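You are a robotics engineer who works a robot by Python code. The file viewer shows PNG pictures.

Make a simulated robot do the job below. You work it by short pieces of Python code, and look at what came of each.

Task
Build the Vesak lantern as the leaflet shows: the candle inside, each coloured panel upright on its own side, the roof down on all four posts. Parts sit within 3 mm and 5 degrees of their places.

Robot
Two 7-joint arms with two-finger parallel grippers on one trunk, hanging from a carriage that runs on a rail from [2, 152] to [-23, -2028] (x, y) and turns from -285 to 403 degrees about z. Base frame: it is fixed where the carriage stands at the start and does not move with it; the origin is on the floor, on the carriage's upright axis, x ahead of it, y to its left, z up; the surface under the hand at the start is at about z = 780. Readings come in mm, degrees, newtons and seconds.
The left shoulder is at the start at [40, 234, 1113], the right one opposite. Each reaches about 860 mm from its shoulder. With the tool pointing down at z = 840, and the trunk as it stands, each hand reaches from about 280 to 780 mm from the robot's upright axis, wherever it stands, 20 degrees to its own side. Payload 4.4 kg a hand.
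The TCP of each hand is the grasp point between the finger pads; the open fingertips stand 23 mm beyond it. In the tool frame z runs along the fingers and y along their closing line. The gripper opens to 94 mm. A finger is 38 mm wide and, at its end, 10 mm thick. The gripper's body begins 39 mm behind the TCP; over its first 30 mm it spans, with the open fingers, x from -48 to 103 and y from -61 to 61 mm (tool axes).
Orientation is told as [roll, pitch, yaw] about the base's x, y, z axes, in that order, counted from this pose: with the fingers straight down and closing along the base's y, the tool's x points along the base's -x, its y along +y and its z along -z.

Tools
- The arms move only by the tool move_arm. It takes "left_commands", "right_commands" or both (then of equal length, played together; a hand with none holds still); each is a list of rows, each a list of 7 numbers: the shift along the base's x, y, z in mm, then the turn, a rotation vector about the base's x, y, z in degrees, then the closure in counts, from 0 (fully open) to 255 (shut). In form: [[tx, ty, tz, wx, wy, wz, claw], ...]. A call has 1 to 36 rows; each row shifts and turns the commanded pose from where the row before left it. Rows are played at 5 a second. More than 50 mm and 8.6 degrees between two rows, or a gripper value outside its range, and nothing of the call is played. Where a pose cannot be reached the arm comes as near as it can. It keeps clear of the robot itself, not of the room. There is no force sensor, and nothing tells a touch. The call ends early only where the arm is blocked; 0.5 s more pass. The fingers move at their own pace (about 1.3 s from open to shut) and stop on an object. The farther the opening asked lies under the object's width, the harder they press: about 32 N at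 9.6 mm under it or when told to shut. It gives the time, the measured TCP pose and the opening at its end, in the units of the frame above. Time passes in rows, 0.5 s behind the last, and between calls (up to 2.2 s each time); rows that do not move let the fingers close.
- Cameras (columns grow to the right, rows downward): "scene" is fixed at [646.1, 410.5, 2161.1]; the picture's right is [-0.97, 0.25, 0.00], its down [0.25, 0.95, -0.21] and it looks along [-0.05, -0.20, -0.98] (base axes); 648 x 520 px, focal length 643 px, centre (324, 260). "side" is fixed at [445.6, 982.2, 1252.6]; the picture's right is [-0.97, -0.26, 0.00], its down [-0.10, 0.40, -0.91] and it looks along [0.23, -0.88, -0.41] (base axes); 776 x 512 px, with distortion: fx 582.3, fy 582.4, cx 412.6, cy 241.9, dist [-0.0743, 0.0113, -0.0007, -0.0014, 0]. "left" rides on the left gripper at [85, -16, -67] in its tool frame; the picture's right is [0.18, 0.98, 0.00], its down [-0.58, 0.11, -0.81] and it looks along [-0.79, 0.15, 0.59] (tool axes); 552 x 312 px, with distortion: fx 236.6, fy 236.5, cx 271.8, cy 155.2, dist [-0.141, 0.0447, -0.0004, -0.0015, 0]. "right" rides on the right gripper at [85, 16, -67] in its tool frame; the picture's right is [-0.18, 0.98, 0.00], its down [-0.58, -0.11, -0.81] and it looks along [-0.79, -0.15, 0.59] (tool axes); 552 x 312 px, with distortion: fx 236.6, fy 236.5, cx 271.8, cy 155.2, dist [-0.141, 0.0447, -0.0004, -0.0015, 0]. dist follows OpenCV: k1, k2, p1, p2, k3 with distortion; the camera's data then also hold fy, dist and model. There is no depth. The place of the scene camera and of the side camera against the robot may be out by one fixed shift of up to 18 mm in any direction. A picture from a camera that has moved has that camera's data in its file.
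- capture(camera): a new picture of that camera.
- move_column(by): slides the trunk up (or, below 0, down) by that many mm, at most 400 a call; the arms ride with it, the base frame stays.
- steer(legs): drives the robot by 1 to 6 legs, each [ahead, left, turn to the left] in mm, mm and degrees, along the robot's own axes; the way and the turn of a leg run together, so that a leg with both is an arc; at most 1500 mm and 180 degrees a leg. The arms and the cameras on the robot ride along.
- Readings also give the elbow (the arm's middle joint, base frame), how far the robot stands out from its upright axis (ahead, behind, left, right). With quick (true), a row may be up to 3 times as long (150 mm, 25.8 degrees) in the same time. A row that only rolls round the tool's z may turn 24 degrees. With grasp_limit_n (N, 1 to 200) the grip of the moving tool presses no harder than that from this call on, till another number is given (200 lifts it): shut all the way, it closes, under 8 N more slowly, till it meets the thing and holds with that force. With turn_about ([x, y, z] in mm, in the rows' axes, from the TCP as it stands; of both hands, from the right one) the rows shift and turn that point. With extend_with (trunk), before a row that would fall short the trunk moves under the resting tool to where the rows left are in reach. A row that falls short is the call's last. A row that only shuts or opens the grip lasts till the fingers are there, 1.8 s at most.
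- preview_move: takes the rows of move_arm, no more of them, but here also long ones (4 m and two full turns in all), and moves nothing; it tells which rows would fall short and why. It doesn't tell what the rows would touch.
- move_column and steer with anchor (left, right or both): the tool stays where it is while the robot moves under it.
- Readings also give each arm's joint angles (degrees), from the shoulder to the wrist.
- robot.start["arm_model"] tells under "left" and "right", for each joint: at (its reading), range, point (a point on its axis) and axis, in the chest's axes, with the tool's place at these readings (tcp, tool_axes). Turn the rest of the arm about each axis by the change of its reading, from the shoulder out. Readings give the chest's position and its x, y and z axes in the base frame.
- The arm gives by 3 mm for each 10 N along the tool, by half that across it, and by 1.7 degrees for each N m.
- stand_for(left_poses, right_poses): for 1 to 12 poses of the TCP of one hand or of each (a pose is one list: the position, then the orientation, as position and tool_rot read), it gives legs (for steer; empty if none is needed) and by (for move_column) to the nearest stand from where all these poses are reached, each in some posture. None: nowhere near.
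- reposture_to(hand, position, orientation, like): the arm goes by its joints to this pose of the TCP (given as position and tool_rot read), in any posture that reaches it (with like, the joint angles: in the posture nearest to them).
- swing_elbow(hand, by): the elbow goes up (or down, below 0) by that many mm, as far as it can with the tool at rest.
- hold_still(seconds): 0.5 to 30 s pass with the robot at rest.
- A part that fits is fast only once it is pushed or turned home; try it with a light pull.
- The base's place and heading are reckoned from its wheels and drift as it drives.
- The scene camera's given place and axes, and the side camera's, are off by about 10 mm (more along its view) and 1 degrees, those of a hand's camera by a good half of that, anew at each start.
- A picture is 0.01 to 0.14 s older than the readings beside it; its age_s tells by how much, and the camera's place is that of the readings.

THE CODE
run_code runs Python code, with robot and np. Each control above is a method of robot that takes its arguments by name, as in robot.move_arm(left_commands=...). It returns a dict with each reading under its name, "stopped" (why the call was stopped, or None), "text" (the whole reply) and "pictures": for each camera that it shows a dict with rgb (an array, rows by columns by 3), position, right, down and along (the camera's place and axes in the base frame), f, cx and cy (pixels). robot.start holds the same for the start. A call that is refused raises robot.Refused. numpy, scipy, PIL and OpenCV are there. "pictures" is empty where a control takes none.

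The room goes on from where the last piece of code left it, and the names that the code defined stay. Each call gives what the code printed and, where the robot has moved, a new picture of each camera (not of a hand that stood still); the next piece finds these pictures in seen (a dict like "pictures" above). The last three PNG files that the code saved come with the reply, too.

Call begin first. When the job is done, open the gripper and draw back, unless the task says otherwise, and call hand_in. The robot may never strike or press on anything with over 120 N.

Request:
begin()

```text
The code runs in /workdir/runs/start0.
t: 0.0
left_position: [387.1, 283.4, 1104.1]
left_tool_rot: [0.1, 0.1, 0.0]
left_finger_gap: 93.9
left_joint angles: [87.3, 59.5, -57.7, 124.6, 107.0, -115.2, 68.6]
left_elbow: [250.6, 543.7, 1118.9]
right_position: [557.9, -98.0, 1052.8]
right_tool_rot: [-0.1, -0.1, 0.0]
right_finger_gap: 94.1
right_joint angles: [82.6, 21.8, -61.7, 88.6, 81.7, -115.2, 63.1]
right_elbow: [398.7, -348.7, 1079.9]
trunk travel left (down, up): [-250.0, 520.0]
robot x, y, heading: [-0.8, -2.3, 0.2]
stands out: [610.0, 94.0, 622.0, 429.0]
chest position: [0.5, -0.4, 1113.2]
chest axes: [[1.0, 0.0, 0.0], [0.0, 1.0, 0.0], [0.0, 0.0, 1.0]]
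at 0 s; pictures: scene, right, left, side
```

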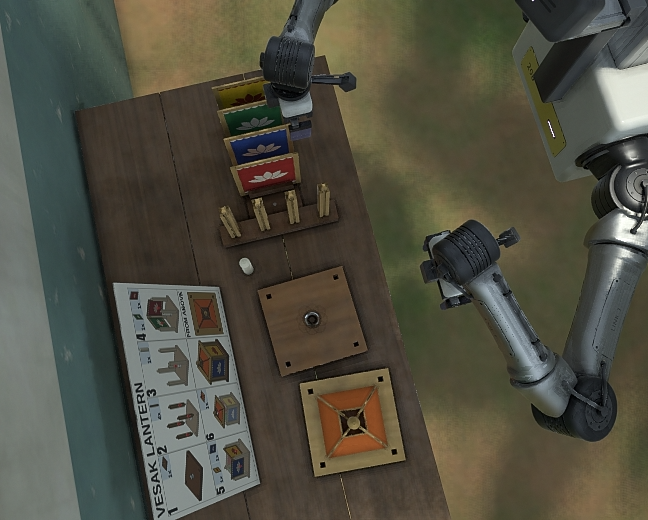

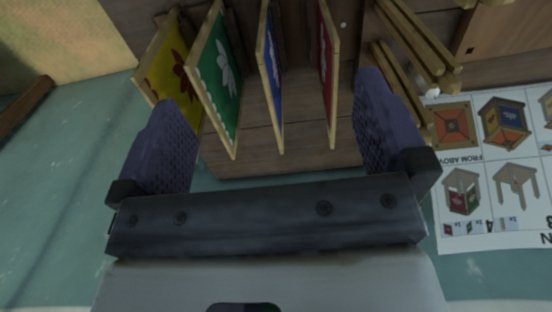

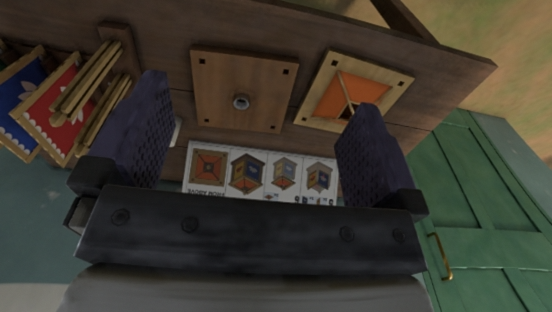

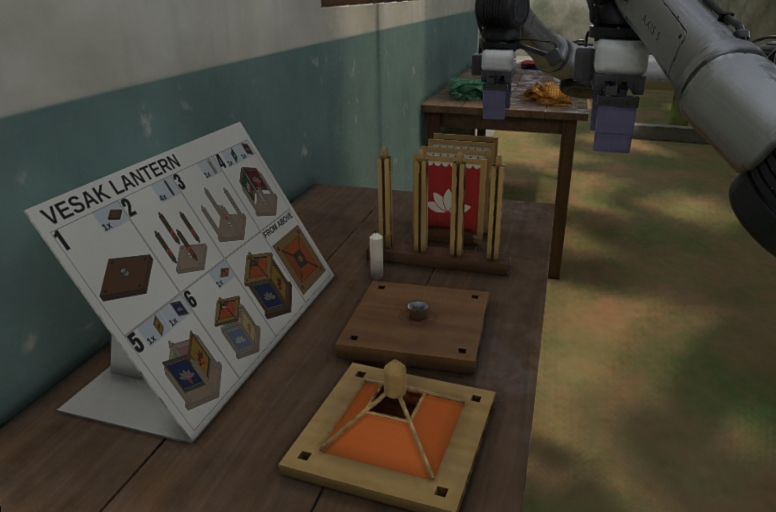

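```python
import cv2, json
from PIL import Image
S=robot.start
print({k:(v if k not in('pictures','text','arm_model') else '...') for k,v in S.items()})
for k,p in S['pictures'].items():
    print(k,{a:(b if a!='rgb' else b.shape) for a,b in p.items()})
print(S['arm_model'])
def crop(p,box,s,name):
    im=p['rgb'] if isinstance(p,dict) else p
    x0,y0,x1,y1=box
    c=cv2.resize(im[y0:y1,x0:x1],None,fx=s,fy=s,interpolation=cv2.INTER_CUBIC)
    Image.fromarray(c).save(name); return c
crop(S['pictures']['side'],(10,110,350,450),3.5,'a.png')
c=crop(S['pictures']['scene'],(100,270,280,520),5,'b.png')
Image.fromarray(np.rot90(c,-1).copy()).save('b.png')
crop(S['pictures']['scene'],(190,50,420,490),3,'c.png');
```

```text
{'stopped': None, 'text': '...', 't': 0.0, 'left_position': [387.1, 283.4, 1104.1], 'left_tool_rot': [0.1, 0.1, 0.0], 'left_finger_gap': 93.9, 'left_joint angles': [87.3, 59.5, -57.7, 124.6, 107.0, -115.2, 68.6], 'left_elbow': [250.6, 543.7, 1118.9], 'right_position': [557.9, -98.0, 1052.8], 'right_tool_rot': [-0.1, -0.1, 0.0], 'right_finger_gap': 94.1, 'right_joint angles': [82.6, 21.8, -61.7, 88.6, 81.7, -115.2, 63.1], 'right_elbow': [398.7, -348.7, 1079.9], 'trunk travel left (down, up)': [-250.0, 520.0], 'robot x, y, heading': [-0.8, -2.3, 0.2], 'stands out': [610.0, 94.0, 622.0, 429.0], 'chest position': [0.5, -0.4, 1113.2], 'chest axes': [[1.0, 0.0, 0.0], [0.0, 1.0, 0.0], [0.0, 0.0, 1.0]], 'pictures': '...', 'arm_model': '...'}
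scene {'position': array([ 646.1,  410.5, 2161.1]), 'right': array([-0.9679,  0.2514,  0.    ]), 'down': array([ 0.2459,  0.9469, -0.207 ]), 'along': array([-0.052 , -0.2004, -0.9783]), 'f': 642.8, 'cx': 324.0, 'cy': 260.0, 'age_s': 0.045, 'rgb': (520, 648, 3)}
right {'position': array([ 473.4,  -82.4, 1121.4]), 'right': array([ 1.850e-01,  9.828e-01, -4.000e-04]), 'down': array([ 0.5819, -0.1091,  0.8059]), 'along': array([ 0.7919, -0.1494, -0.5921]), 'f': 236.6, 'cx': 271.8, 'cy': 155.2, 'fy': 236.5, 'dist': array([-0.141 ,  0.0447, -0.0004, -0.0015,  0.    ]), 'model': 'radial', 'age_s': 0.051, 'rgb': (312, 552, 3)}
left {'position': array([ 301.7,  267.9, 1171.2]), 'right': array([-0.1856,  0.9826,  0.    ]), 'down': array([0.5805, 0.1096, 0.8069]), 'along': array([ 0.7928,  0.1498, -0.5908]), 'f': 236.6, 'cx': 271.8, 'cy': 155.2, 'fy': 236.5, 'dist': array([-0.141 ,  0.0447, -0.0004, -0.0015,  0.    ]), 'model': 'radial', 'age_s': 0.052, 'rgb': (312, 552, 3)}
side {'position': array([ 445.6,  982.2, 1252.6]), 'right': array([-0.9668, -0.2555,  0.    ]), 'down': array([-0.1047,  0.3964, -0.9121]), 'along': array([ 0.233 , -0.8818, -0.41  ]), 'f': 582.3, 'cx': 412.6, 'cy': 241.9, 'fy': 582.4, 'dist': array([-0.0743,  0.0113, -0.0007, -0.0014,  0.    ]), 'model': 'radial', 'age_s': 0.03, 'rgb': (512, 776, 3)}
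{'left': {'at': [87.29, 59.46, -57.66, 124.6, 106.97, -115.17, 68.58], 'range': [[-66.0, 170.0], [-23.0, 147.0], [-147.0, 147.0], [2.0, 144.0], [-164.0, 164.0], [-115.0, 115.0], [-172.0, 172.0]], 'point': [[40.0, 161.4, 0.0], [40.0, 234.3, 0.0], [97.0, 331.1, -2.7], [253.6, 543.5, 6.6], [314.5, 470.3, 59.2], [387.7, 283.8, 153.3], [387.7, 283.8, 98.3]], 'axis': [[0.0, -1.0, 0.0], [0.0474, 0.0, 0.9989], [-0.5076, -0.8613, 0.0241], [0.4203, -0.2718, -0.8657], [-0.3309, 0.8425, -0.4252], [-0.9308, -0.3655, 0.0002], [0.0002, 0.0, 1.0]], 'slides': [False, False, False, False, False, False, False], 'tcp': [387.7, 283.8, -8.7], 'tool_axes': [[-1.0, -0.0004, 0.0002], [-0.0004, 1.0, 0.0], [-0.0002, 0.0, -1.0]]}, 'right': {'at': [82.56, 21.83, -61.66, 88.58, 81.66, -115.17, 63.15], 'range': [[-66.0, 170.0], [-23.0, 147.0], [-147.0, 147.0], [2.0, 144.0], [-164.0, 164.0], [-115.0, 115.0], [-172.0, 172.0]], 'point': [[40.0, -161.4, 0.0], [40.0, -234.4, 0.0], [143.4, -276.1, -13.5], [396.8, -348.1, -31.6], [467.8, -276.2, 8.6], [558.3, -97.5, 102.7], [558.3, -97.5, 47.7]], 'axis': [[0.0, -1.0, 0.0], [-0.1295, 0.0, -0.9916], [0.9205, -0.3719, -0.1202], [-0.0611, -0.4406, 0.8956], [0.4088, 0.8076, 0.4251], [0.8921, -0.4518, 0.0005], [0.0004, -0.0003, -1.0]], 'slides': [False, False, False, False, False, False, False], 'tcp': [558.4, -97.5, -59.3], 'tool_axes': [[-1.0, 0.0002, -0.0004], [0.0002, 1.0, -0.0003], [0.0004, -0.0003, -1.0]]}}
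at 0 s; pictures: a.png, b.png, c.png
```

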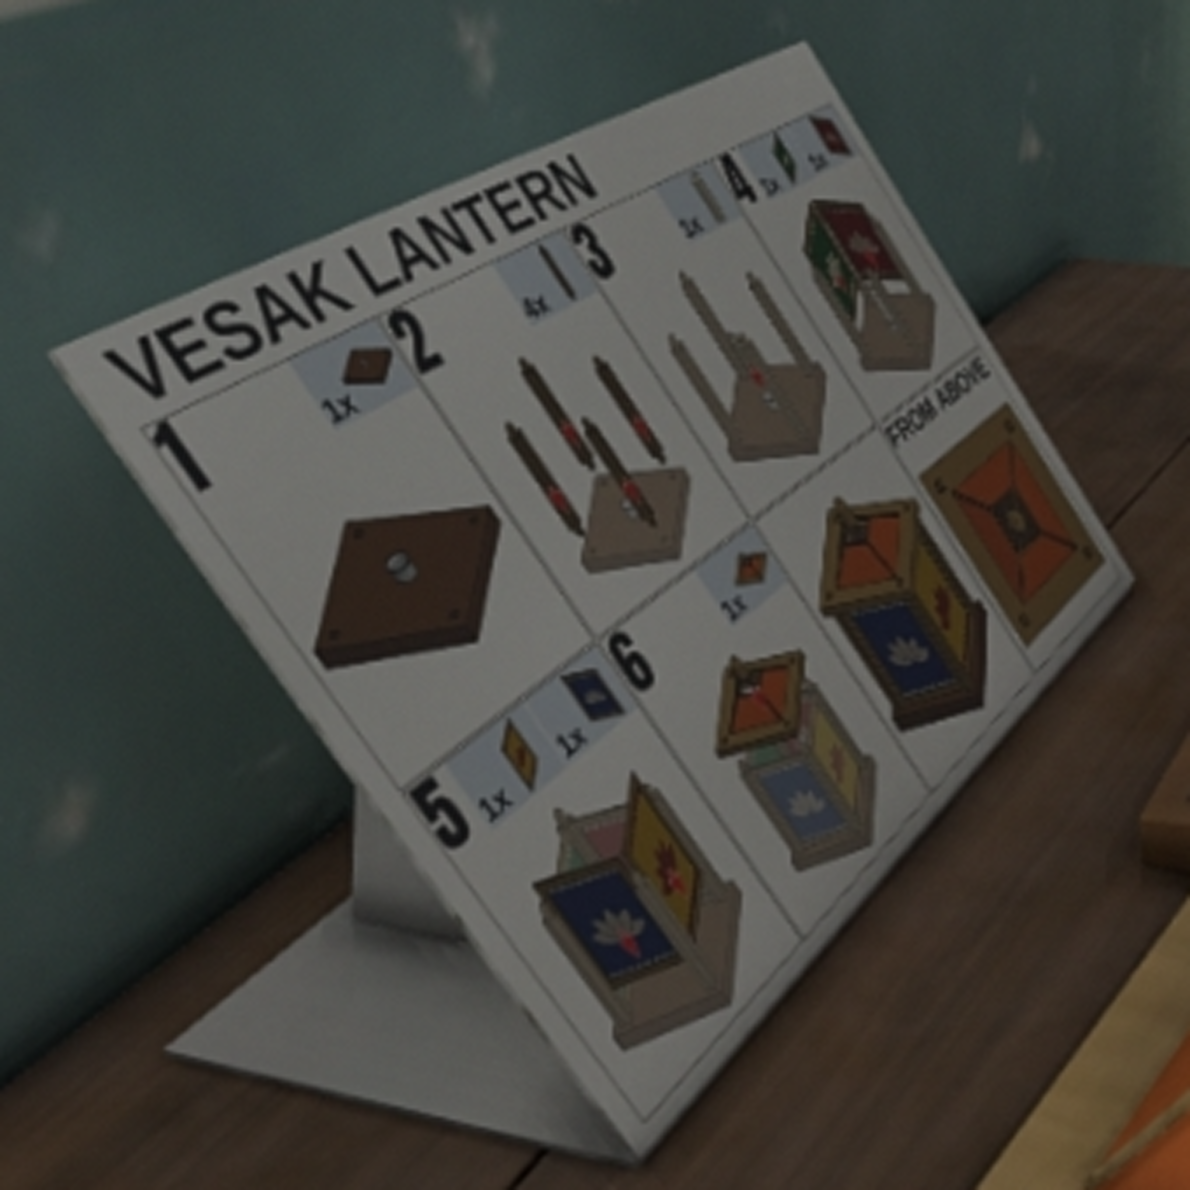

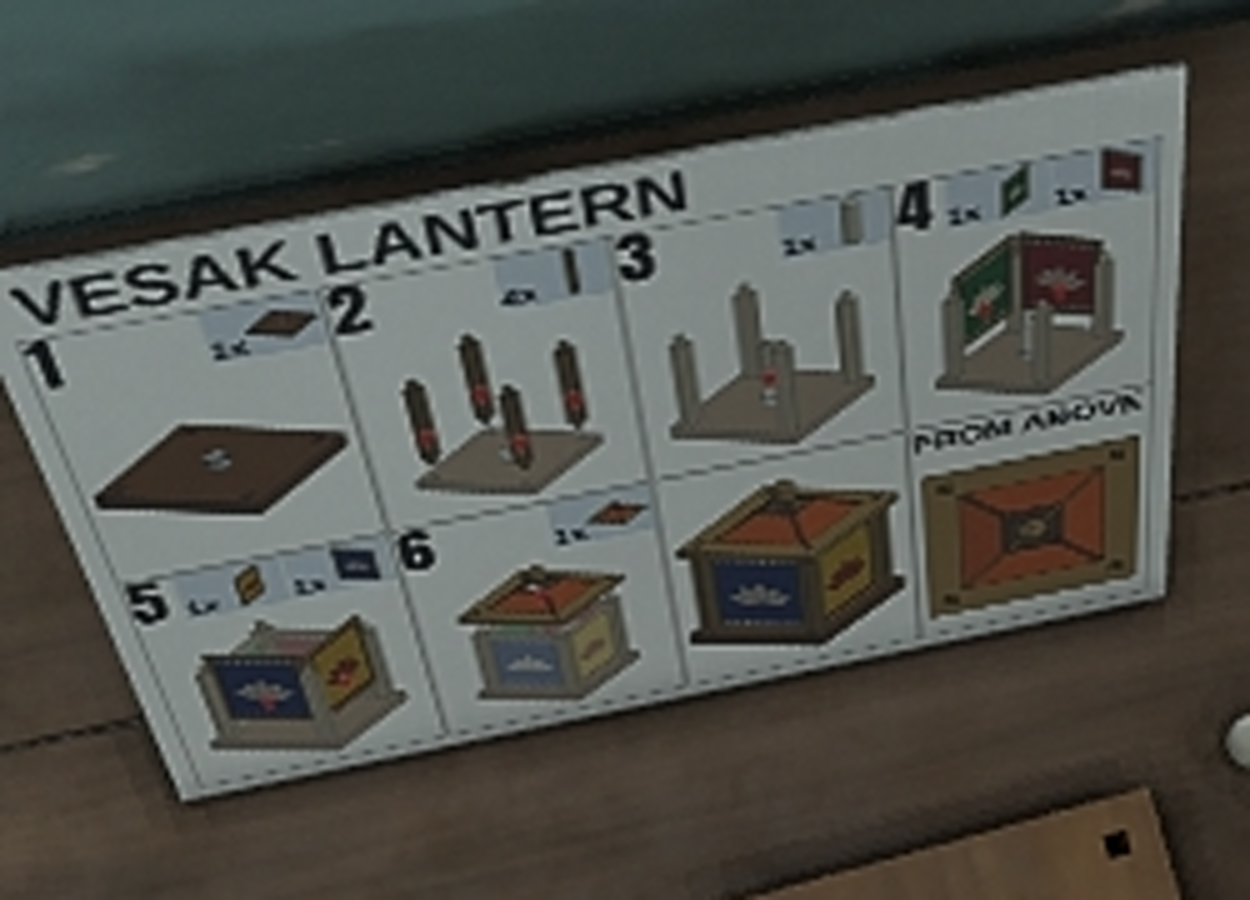

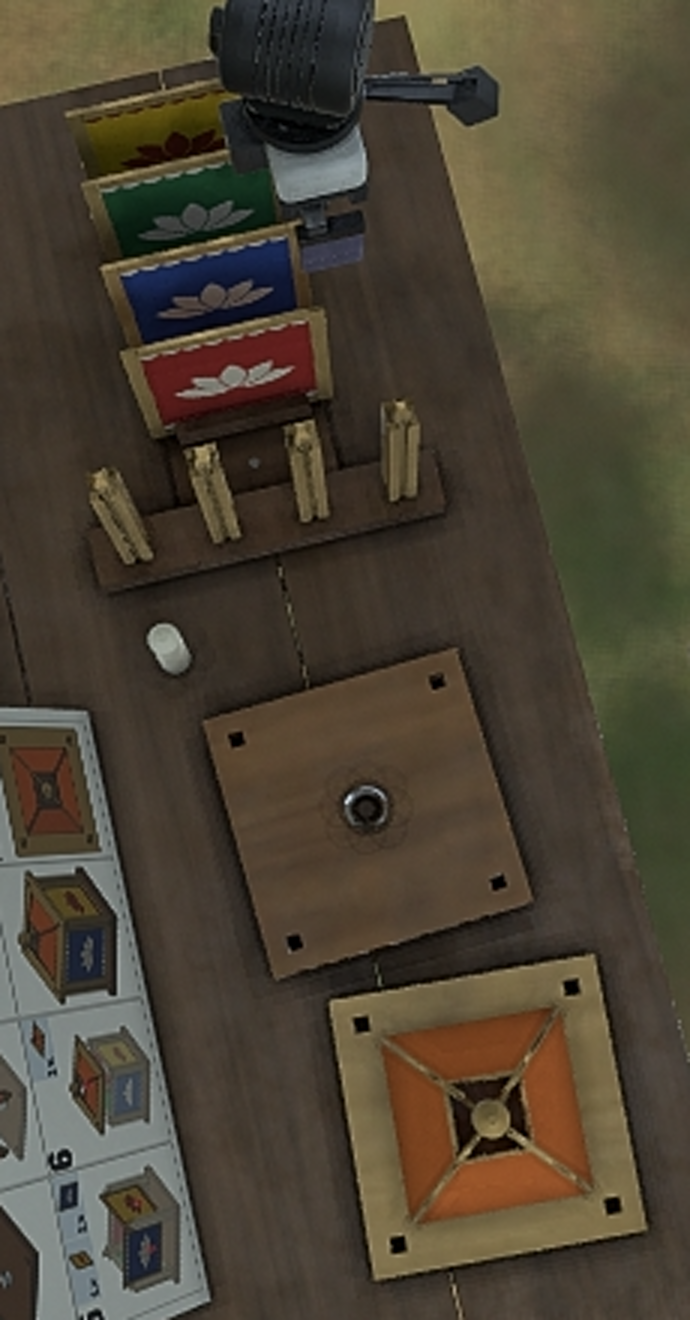

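```python
import pickle
from scipy.spatial.transform import Rotation as Rot
from scipy.optimize import least_squares
np.set_printoptions(precision=2,suppress=True,linewidth=160)
R0=np.diag([-1.,1,-1])
def rpy2R(r): return Rot.from_euler('xyz',r,degrees=True).as_matrix()@R0
def R2rpy(R): return Rot.from_matrix(R@R0.T).as_euler('xyz',degrees=True)
def camR(p): return np.array([p['right'],p['down'],p['along']]).T
def Kd(p):
    K=np.array([[p['f'],0,p['cx']],[0,p.get('fy',p['f']),p['cy']],[0,0,1.]]); d=np.array(p.get('dist',np.zeros(5)),float); return K,d
def proj(p,X):
    X=np.atleast_2d(np.array(X,float)); K,d=Kd(p)
    Xc=(X-p['position'])@camR(p)
    x=Xc[:,0]/Xc[:,2]; y=Xc[:,1]/Xc[:,2]; r2=x*x+y*y
    k=1+d[0]*r2+d[1]*r2**2+d[4]*r2**3
    xd=x*k+2*d[2]*x*y+d[3]*(r2+2*x*x); yd=y*k+d[2]*(r2+2*y*y)+2*d[3]*x*y
    return np.c_[K[0,0]*xd+K[0,2],K[1,1]*yd+K[1,2]]
def ray(p,uv):
    K,d=Kd(p); uv=np.array(uv,float).reshape(-1,1,2)
    n=cv2.undistortPointsIter(uv,K,d,None,None,(3,50,1e-9)).reshape(-1,2)
    v=np.c_[n,np.ones(len(n))]@camR(p).T
    return v/np.linalg.norm(v,axis=1)[:,None]
def onz(p,uv,z):
    v=ray(p,uv); return p['position']+v*((z-p['position'][2])/v[:,2])[:,None]
def tri(obs):
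    A=np.zeros((3,3));b=np.zeros(3)
    for p,uv in obs:
        v=ray(p,uv)[0]; M=np.eye(3)-np.outer(v,v); A+=M; b+=M@p['position']
    X=np.linalg.solve(A,b); return X,[np.linalg.norm(proj(p,X)[0]-uv) for p,uv in obs]
sc=S['pictures']['scene']; sd=S['pictures']['side']
def c2(u,v): return (190+(u+.5)/3-.5,50+(v+.5)/3-.5)
for n,a,b in [('holeFR',c2(237,739),(381,287)),('holeNR',c2(436,681),(478,294)),('holeNL',c2(498,882),(463,351)),('holeFL',c2(294,942),(353,339)),('candle',c2(164,640),(376,236)),('p1',c2(103,474),(384,147)),('p2',c2(204,450),(419,151)),('p3',c2(303,428),(459,153)),('p4',c2(400,406),(500,155)),('knob',c2(490,1118),(395,365)),('red',c2(124,352),(421,154))]:
    print(n,tri([(sc,a),(sd,b)]))
crop(sd,(340,120,530,380),5,'a.png');
crop(S['pictures']['right'],(100,0,552,260),3,'b.png');
```

```text
holeFR (array([710.32, 177.15, 790.75]), [np.float64(0.9033875298896735), np.float64(1.1688883851744634)])
holeNR (array([555.91, 171.71, 796.32]), [np.float64(1.8235870224491078), np.float64(2.4802134681522836)])
holeNL (array([551.17, 321.54, 788.84]), [np.float64(1.2098772340843131), np.float64(1.8767336657148486)])
holeFL (array([705.15, 326.93, 785.98]), [np.float64(0.7603630723444411), np.float64(1.1159178921702244)])
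candle (array([740.38, 106.89, 849.57]), [np.float64(0.9016814439542257), np.float64(1.0797266578700833)])
p1 (array([746.23,  24.69, 985.36]), [np.float64(2.2859076959905815), np.float64(2.4607469942133617)])
p2 (array([681.64,  24.61, 982.77]), [np.float64(2.781061290337887), np.float64(3.0564032607035476)])
p3 (array([614.09,  25.74, 984.23]), [np.float64(1.126885024266992), np.float64(1.2651369489260498)])
p4 (array([547.3 ,  26.82, 985.71]), [np.float64(0.6397957298556349), np.float64(0.7326345701382642)])
knob (array([602.15, 473.03, 863.18]), [np.float64(0.8921247142416141), np.float64(1.5646474095099356)])
red (array([709.85, -67.75, 949.96]), [np.float64(1.6702232596521012), np.float64(1.7340102740349455)])
at 0 s; pictures: a.png, b.png
```

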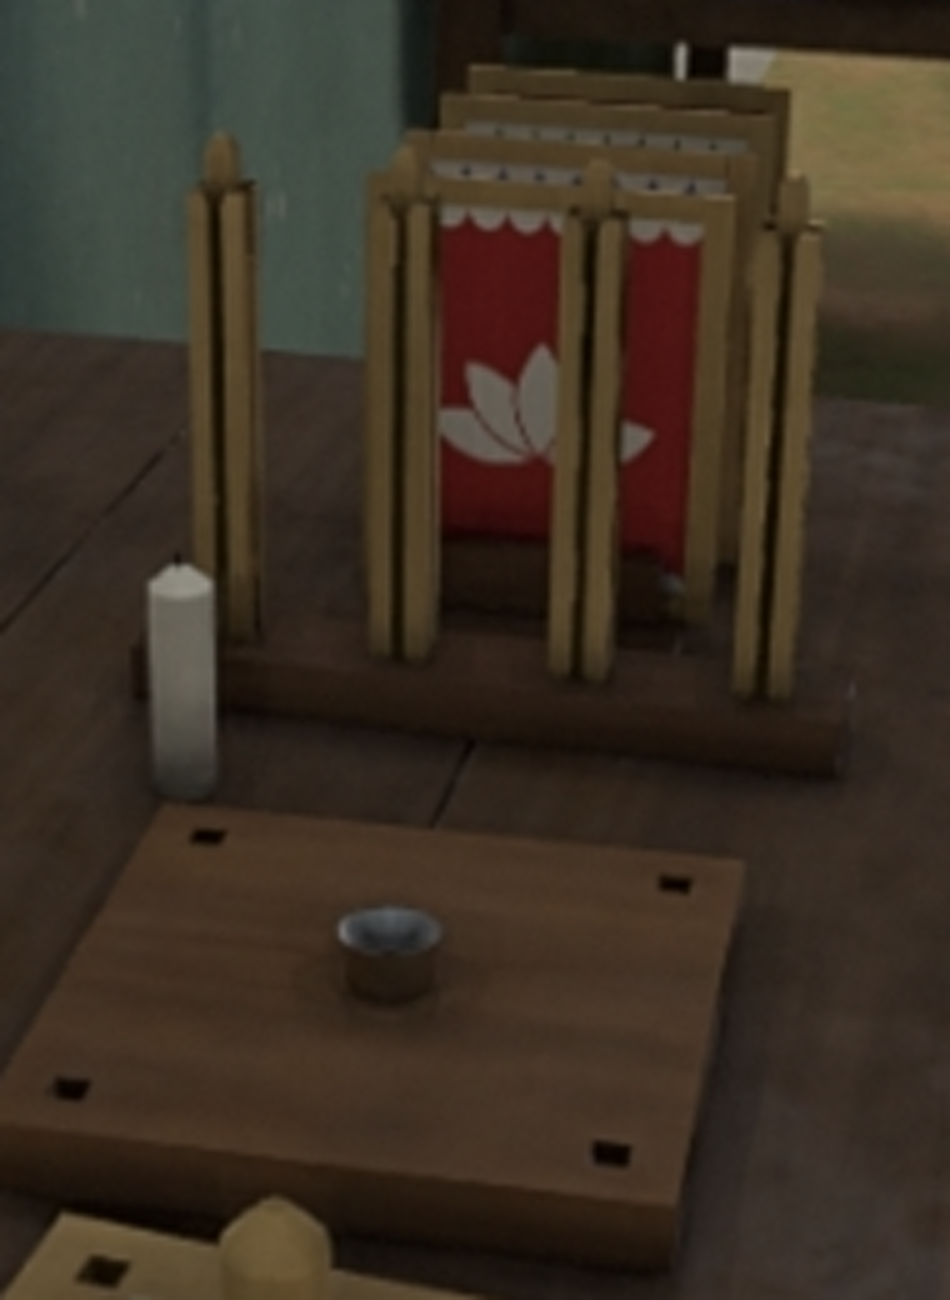

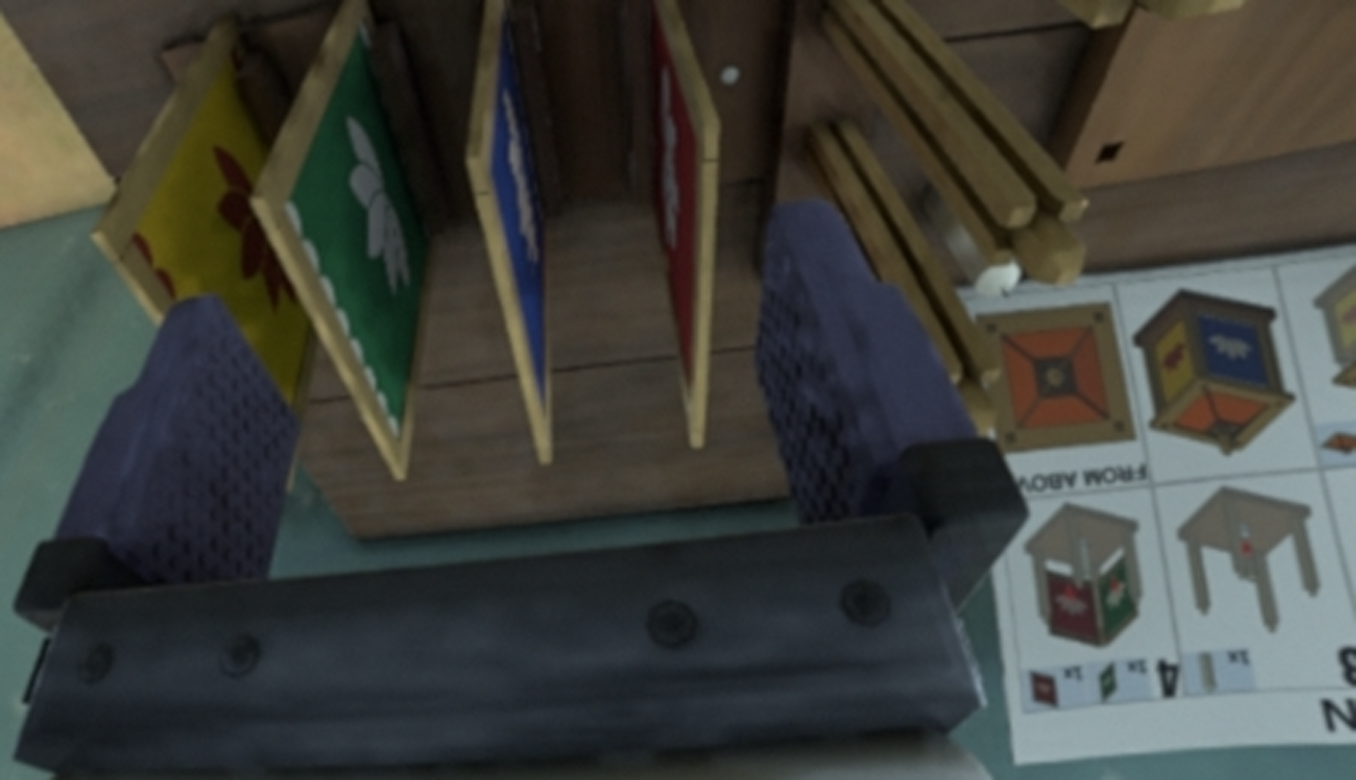

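```python
def brief(r):
    print({k:r[k] for k in r if k not in('text','pictures')})
r=robot.move_column(by=100); brief(r)
r=robot.steer(legs=[[0,0,-30]]); brief(r); print(r['text']); print(r['pictures'].keys())
```

```text
{'stopped': None, 't': 1.8, 'left_position': [387.7, 283.3, 1203.2], 'left_tool_rot': [0.1, 0.1, 0.0], 'left_finger_gap': 93.9, 'left_joint angles': [88.1, 59.5, -58.3, 124.4, 107.3, -115.0, 68.6], 'left_elbow': [251.3, 543.7, 1221.4], 'right_position': [557.4, -97.2, 1152.2], 'right_tool_rot': [-0.1, -0.1, 0.0], 'right_finger_gap': 94.1, 'right_joint angles': [83.0, 21.9, -62.0, 88.5, 82.1, -115.1, 63.2], 'right_elbow': [398.5, -351.3, 1179.5], 'trunk travel left (down, up)': [-350.0, 420.0], 'robot x, y, heading': [-0.8, -2.3, 0.2], 'stands out': [610.0, 94.0, 621.0, 429.0], 'chest position': [-0.2, 0.6, 1210.5], 'chest axes': [[1.0, 0.0, -0.0002], [0.0, 1.0, -0.0001], [0.0002, 0.0001, 1.0]]}
{'stopped': None, 't': 3.8, 'left_position': [477.9, 52.9, 1203.3], 'left_tool_rot': [-0.1, 0.1, -29.8], 'left_finger_gap': 93.9, 'left_joint angles': [88.1, 59.5, -58.2, 124.4, 107.3, -115.1, 68.6], 'left_elbow': [492.3, 342.2, 1216.1], 'right_position': [436.5, -362.3, 1153.1], 'right_tool_rot': [0.0, 0.0, -29.8], 'right_finger_gap': 94.1, 'right_joint angles': [83.0, 21.9, -61.9, 88.5, 82.1, -115.1, 63.2], 'right_elbow': [166.6, -501.2, 1181.0], 'trunk travel left (down, up)': [-347.0, 423.0], 'robot x, y, heading': [-0.4, 3.1, -30.1], 'stands out': [610.0, 94.0, 622.0, 429.0], 'chest position': [0.1, 1.0, 1210.6], 'chest axes': [[0.8675, -0.4975, -0.0001], [0.4975, 0.8675, 0.0003], [-0.0001, -0.0003, 1.0]]}
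t: 3.8
left_position: [477.9, 52.9, 1203.3]
left_tool_rot: [-0.1, 0.1, -29.8]
left_finger_gap: 93.9
left_joint angles: [88.1, 59.5, -58.2, 124.4, 107.3, -115.1, 68.6]
left_elbow: [492.3, 342.2, 1216.1]
right_position: [436.5, -362.3, 1153.1]
right_tool_rot: [0.0, 0.0, -29.8]
right_finger_gap: 94.1
right_joint angles: [83.0, 21.9, -61.9, 88.5, 82.1, -115.1, 63.2]
right_elbow: [166.6, -501.2, 1181.0]
trunk travel left (down, up): [-347.0, 423.0]
robot x, y, heading: [-0.4, 3.1, -30.1]
stands out: [610.0, 94.0, 622.0, 429.0]
chest position: [0.1, 1.0, 1210.6]
chest axes: [[0.8675, -0.4975, -0.0001], [0.4975, 0.8675, 0.0003], [-0.0001, -0.0003, 1.0]]
dict_keys([])
at 4 s; pictures: scene, right, left, side
```

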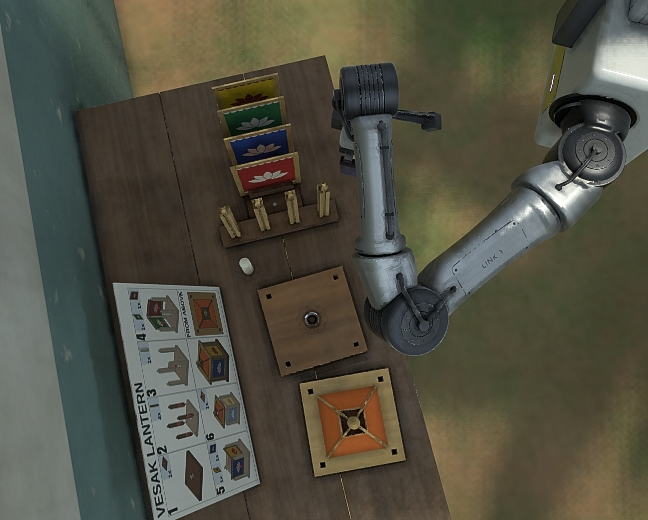

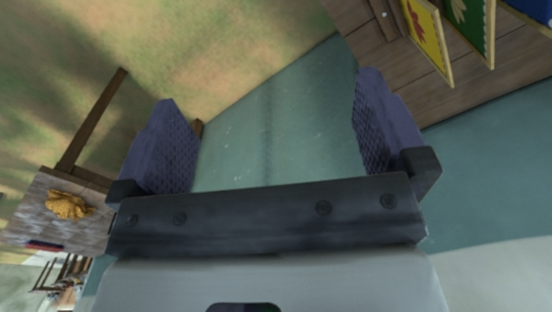

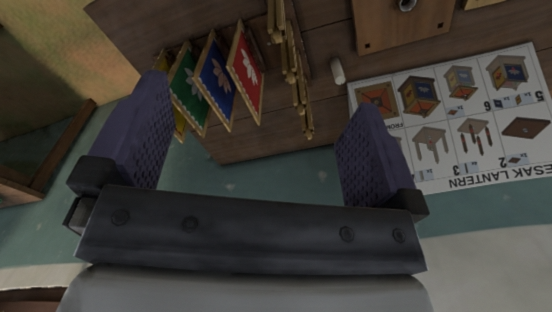

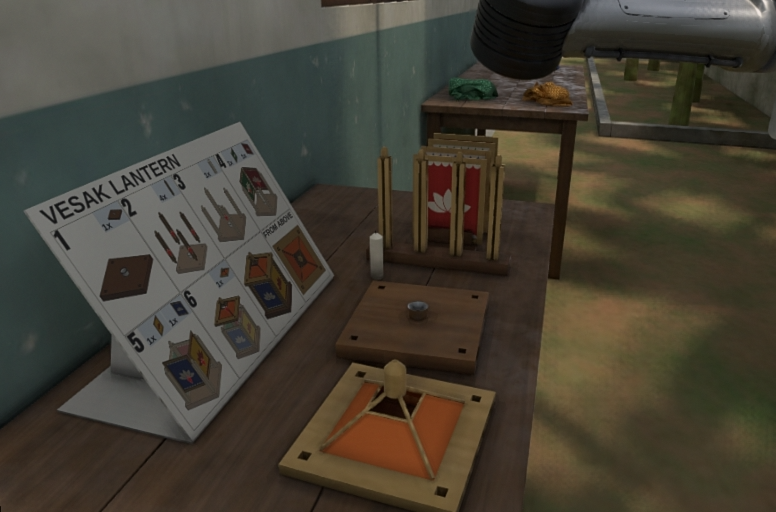

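```python
last=r
GR={'left':0,'right':0}
CMD={h:(np.array(r[h+'_position']),rpy2R(r[h+'_tool_rot'])) for h in('left','right')}
LOG=[]
def pose(h,r=None):
    r=r or last
    return np.array(r[h+'_position']),rpy2R(r[h+'_tool_rot'])
def mkrows(p0,Ra,p1,Rb,g,step=35,astep=7,nmin=1):
    d=np.array(p1,float)-p0; w=Rot.from_matrix(Rb@Ra.T).as_rotvec(degrees=True)
    n=int(max(nmin,np.ceil(np.linalg.norm(d)/step),np.ceil(np.linalg.norm(w)/astep)))
    return [[*map(float,d/n),*map(float,w/n),g] for _ in range(n)]
def toR(R):
    R=np.array(R,float); return rpy2R(R) if R.shape==(3,) else R
def st(h):
    r=last
    print(h,'pos',r[h+'_position'],'rot',r[h+'_tool_rot'],'gap',r[h+'_finger_gap'],'J',r[h+'_joint angles'],'elb',r[h+'_elbow'],'chestz',r['chest position'][2],'stop',r['stopped'])
def prev(h,p,R):
    p0,Ra=pose(h); rows=mkrows(p0,Ra,p,toR(R),GR[h])
    return robot.preview_move(**{h+'_commands':rows})['text']
r=robot.capture(camera='left'); print(r.keys(), r['text'])
print(prev('left',[560,250,1000],[0,0,0]))
p0,Ra=pose('left')
r=robot.move_arm(left_commands=mkrows(p0,Ra,[540,250,1100],rpy2R([0,0,0]),0)); last=r; st('left'); print(r['text']); print(r['pictures'].keys())
```

```text
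dict_keys(['stopped', 'text', 'taken', 'pictures']) taken
every row is in reach
left pos [539.6, 250.7, 1101.0] rot [0.2, 0.2, -0.1] gap 93.9 J [77.8, 94.0, -69.0, 121.6, 95.4, -97.3, 57.8] elb [344.0, 504.2, 1219.9] chestz 1210.7 stop None
t: 5.5
left_position: [539.6, 250.7, 1101.0]
left_tool_rot: [0.2, 0.2, -0.1]
left_finger_gap: 93.9
left_joint angles: [77.8, 94.0, -69.0, 121.6, 95.4, -97.3, 57.8]
left_elbow: [344.0, 504.2, 1219.9]
right_position: [436.1, -362.6, 1153.4]
right_tool_rot: [0.0, 0.0, -29.9]
right_finger_gap: 94.1
right_joint angles: [82.9, 21.8, -61.7, 88.5, 82.0, -115.2, 63.2]
right_elbow: [166.6, -501.2, 1181.0]
left joints allow a turn about the tool's z of: [230.0, -110.0]
trunk travel left (down, up): [-347.0, 423.0]
robot x, y, heading: [-0.4, 3.1, -30.2]
stands out: [610.0, 94.0, 679.0, 429.0]
chest position: [-0.1, 0.9, 1210.7]
chest axes: [[0.8672, -0.4979, -0.0002], [0.4979, 0.8672, 0.0001], [0.0001, -0.0002, 1.0]]
dict_keys([])
at 6 s; pictures: scene, left, side
```

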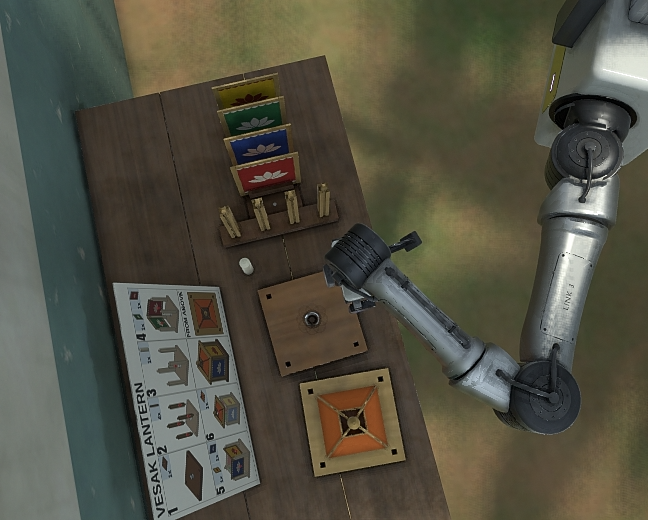

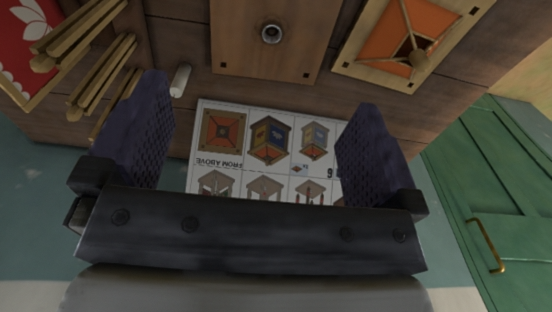

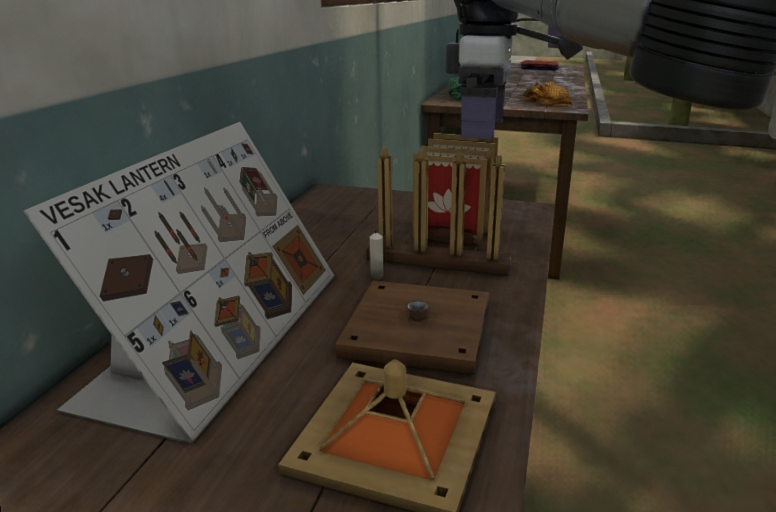

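```python
for n,a,b in [('topR',(113,283),(241,122)),('botR',(219,287),(334,276)),('botL',(260,484),(192,443))]:
    print(n,tri([(sc,a),(sd,b)]))
print(onz(sd,(25,210),1010))
def go(h,p=None,R=None,g=None,step=35,astep=7,nmin=1,quiet=False,**kw):
    global last
    p0,Ra=pose(h)
    if g is not None: GR[h]=g
    p=p0 if p is None else np.array(p,float); R=Ra if R is None else toR(R)
    rows=mkrows(p0,Ra,p,R,GR[h],step,astep,nmin)
    t=robot.preview_move(**{h+'_commands':rows})['text']
    if 'every row is in reach' not in t: raise RuntimeError(t)
    for i in range(0,len(rows),36):
        last=robot.move_arm(**{h+'_commands':rows[i:i+36]},**kw)
        if last['stopped']: print('STOPPED',last['text']); raise RuntimeError('stopped')
    if not quiet: st(h)
    return last
def snap(cams=('left',),tag=''):
    out={}
    for c in cams:
        p=dict(robot.capture(camera=c)['pictures'][c]); p['cam']=c; p['tag']=tag
        for h in('left','right'): p[h]=pose(h)
        p['id']=len(LOG); LOG.append(p); out[c]=p
    return out if len(cams)>1 else out[cams[0]]
def show(p,name='a.png',s=2,box=None,rot=False,gain=1.0):
    im=p['rgb'] if isinstance(p,dict) else p
    if box: im=im[box[1]:box[3],box[0]:box[2]]
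    im=np.clip(im.astype(float)*gain,0,255).astype(np.uint8)
    c=cv2.resize(im,None,fx=s,fy=s,interpolation=cv2.INTER_CUBIC)
    if rot: c=c[::-1,::-1].copy()
    if name: Image.fromarray(c).save(name)
    return c
p=snap(); print({a:b for a,b in p.items() if a!='rgb'})
go('left',[540,250,960],[0,0,0]); p=snap(); show(p,'a.png',2.5,gain=1.5)
```

```text
topR (array([ 961.55,  129.21, 1040.67]), [np.float64(2.262291172093062), np.float64(2.403706135848894)])
botR (array([812.79, 127.96, 772.7 ]), [np.float64(1.4676924989555309), np.float64(1.7901500348184494)])
botL (array([821.9 , 551.42, 764.88]), [np.float64(1.771662892409243), np.float64(3.1424545931580212)])
[[1055.6  489.4 1010. ]]
{'position': array([ 454.4,  233.4, 1168.4]), 'right': (array([ 436.1, -362.6, 1153.4]), array([[-0.87,  0.5 ,  0.  ],
       [ 0.5 ,  0.87,  0.  ],
       [ 0.  ,  0.  , -1.  ]])), 'down': array([0.59, 0.1 , 0.8 ]), 'along': array([ 0.79,  0.15, -0.59]), 'f': 236.6, 'cx': 271.8, 'cy': 155.2, 'fy': 236.5, 'dist': array([-0.14,  0.04, -0.  , -0.  ,  0.  ]), 'model': 'radial', 'age_s': 0.044, 'cam': 'left', 'tag': '', 'left': (array([ 539.6,  250.7, 1101. ]), array([[-1.,  0., -0.],
       [ 0.,  1.,  0.],
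       [ 0.,  0., -1.]])), 'id': 0}
left pos [540.2, 251.5, 961.2] rot [0.2, -0.4, -0.1] gap 93.9 J [63.9, 92.9, -80.4, 120.7, 82.3, -75.3, 58.6] elb [350.8, 503.8, 1211.5] chestz 1210.6 stop None
at 7 s; pictures: scene, left, side, a.png
```

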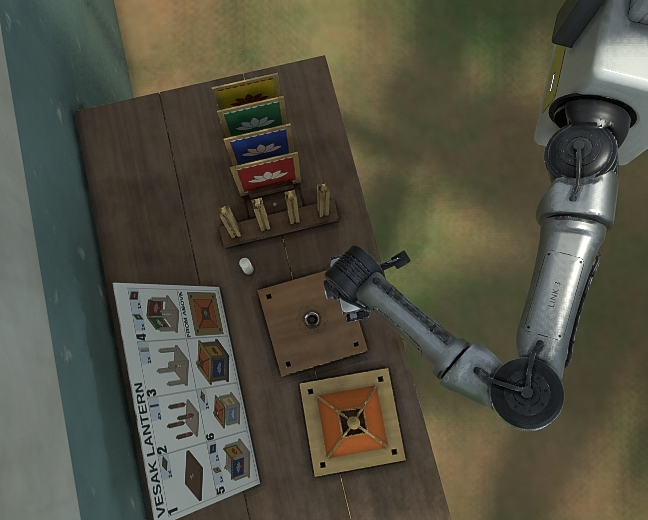

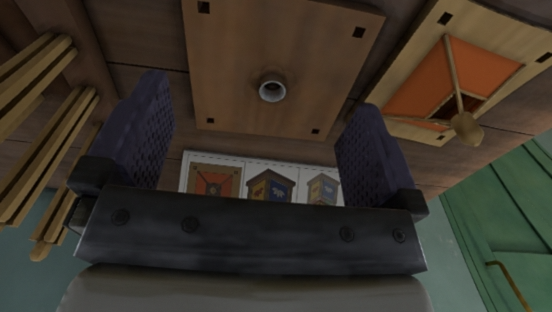

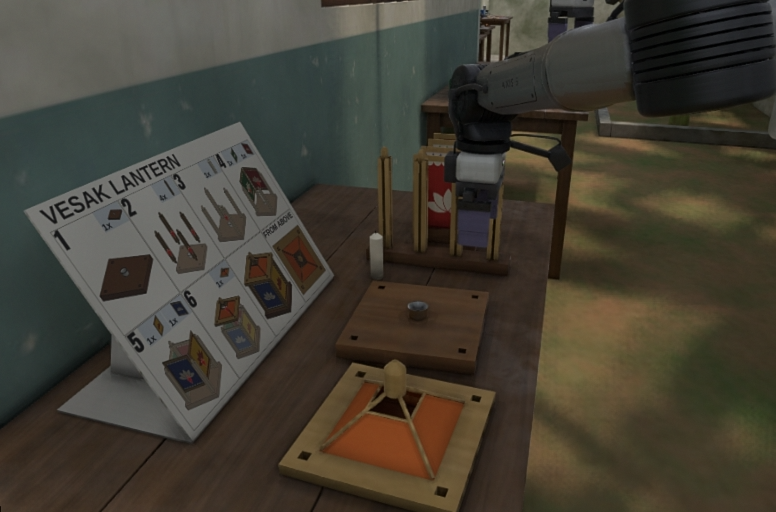

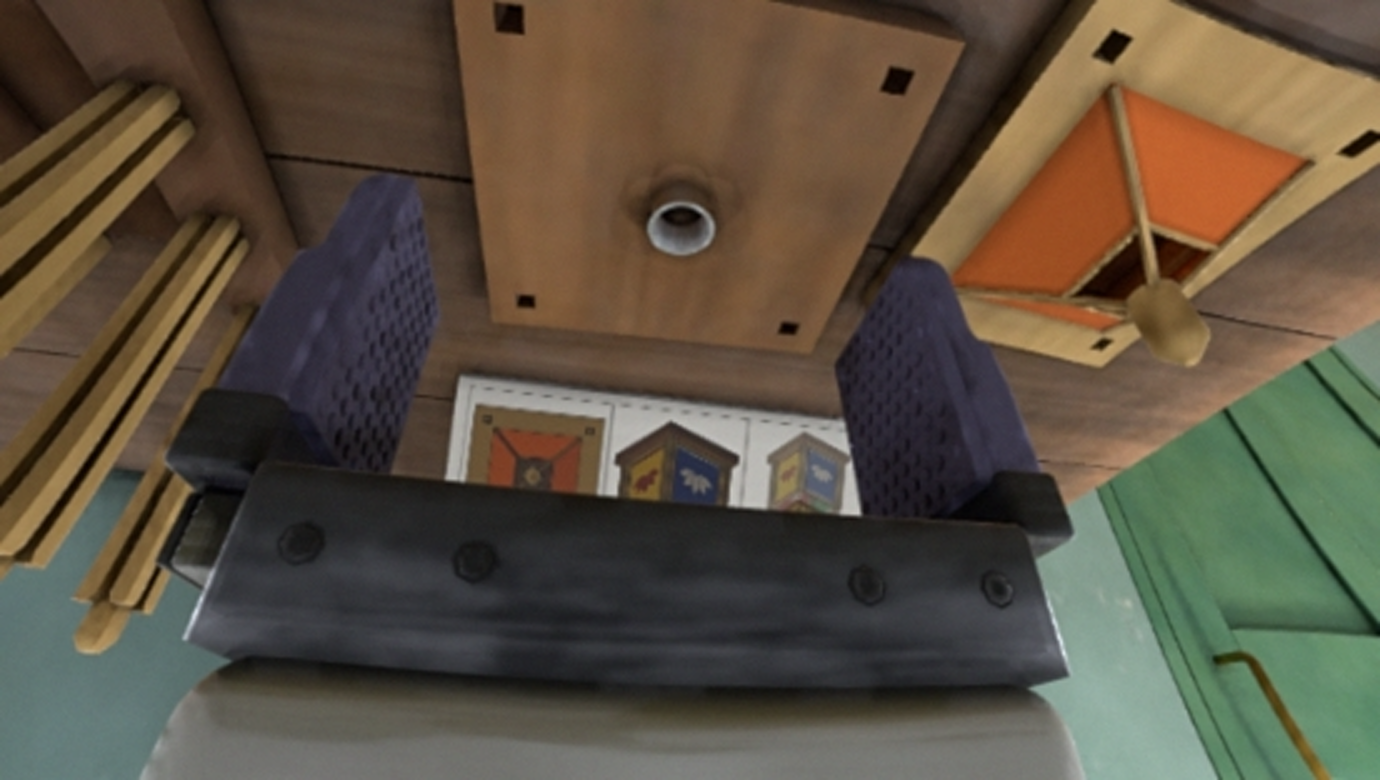

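```python
for p in LOG:
    p['P']={'left':p.pop('left'),'right':p['right']}; p['right']=np.cross(p['down'],p['along'])
def snap(cams=('left',),tag=''):
    out={}
    for c in cams:
        p=dict(robot.capture(camera=c)['pictures'][c]); p['cam']=c; p['tag']=tag
        p['P']={h:pose(h) for h in('left','right')}
        p['id']=len(LOG); LOG.append(p); out[c]=p
    return out if len(cams)>1 else out[cams[0]]
ims=[]
go('left',[700,250,1030],[0,-15,0])
for y in(220,340,470):
    go('left',[780,y,1020],[0,-15,0]); p=snap(); ims.append(p)
for p,n in zip(ims,'abc'): show(p,n+'.png',4,box=(120,0,440,210),rot=True,gain=1.4)
```

```text
left pos [700.0, 249.0, 1031.1] rot [-0.3, -14.7, 0.2] gap 93.9 J [72.2, 81.4, -73.9, 97.0, 76.8, -78.5, 46.4] elb [407.5, 458.7, 1196.4] chestz 1213.4 stop None
left pos [778.9, 220.6, 1019.6] rot [0.1, -15.1, 0.1] gap 93.9 J [75.5, 68.2, -75.4, 76.7, 75.0, -77.8, 38.8] elb [459.8, 393.4, 1180.5] chestz 1214.3 stop None
left pos [781.4, 338.4, 1016.9] rot [0.0, -15.1, 0.1] gap 93.9 J [71.8, 76.5, -72.9, 70.1, 80.2, -74.0, 23.9] elb [428.8, 435.9, 1188.4] chestz 1214.3 stop None
left pos [782.2, 469.5, 1018.8] rot [-0.2, -15.2, -0.5] gap 93.9 J [69.4, 79.7, -69.7, 52.7, 86.9, -72.6, 1.8] elb [412.1, 450.9, 1191.1] chestz 1214.3 stop None
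at 12 s; pictures: scene, left, side, a.png, b.png, c.png
```

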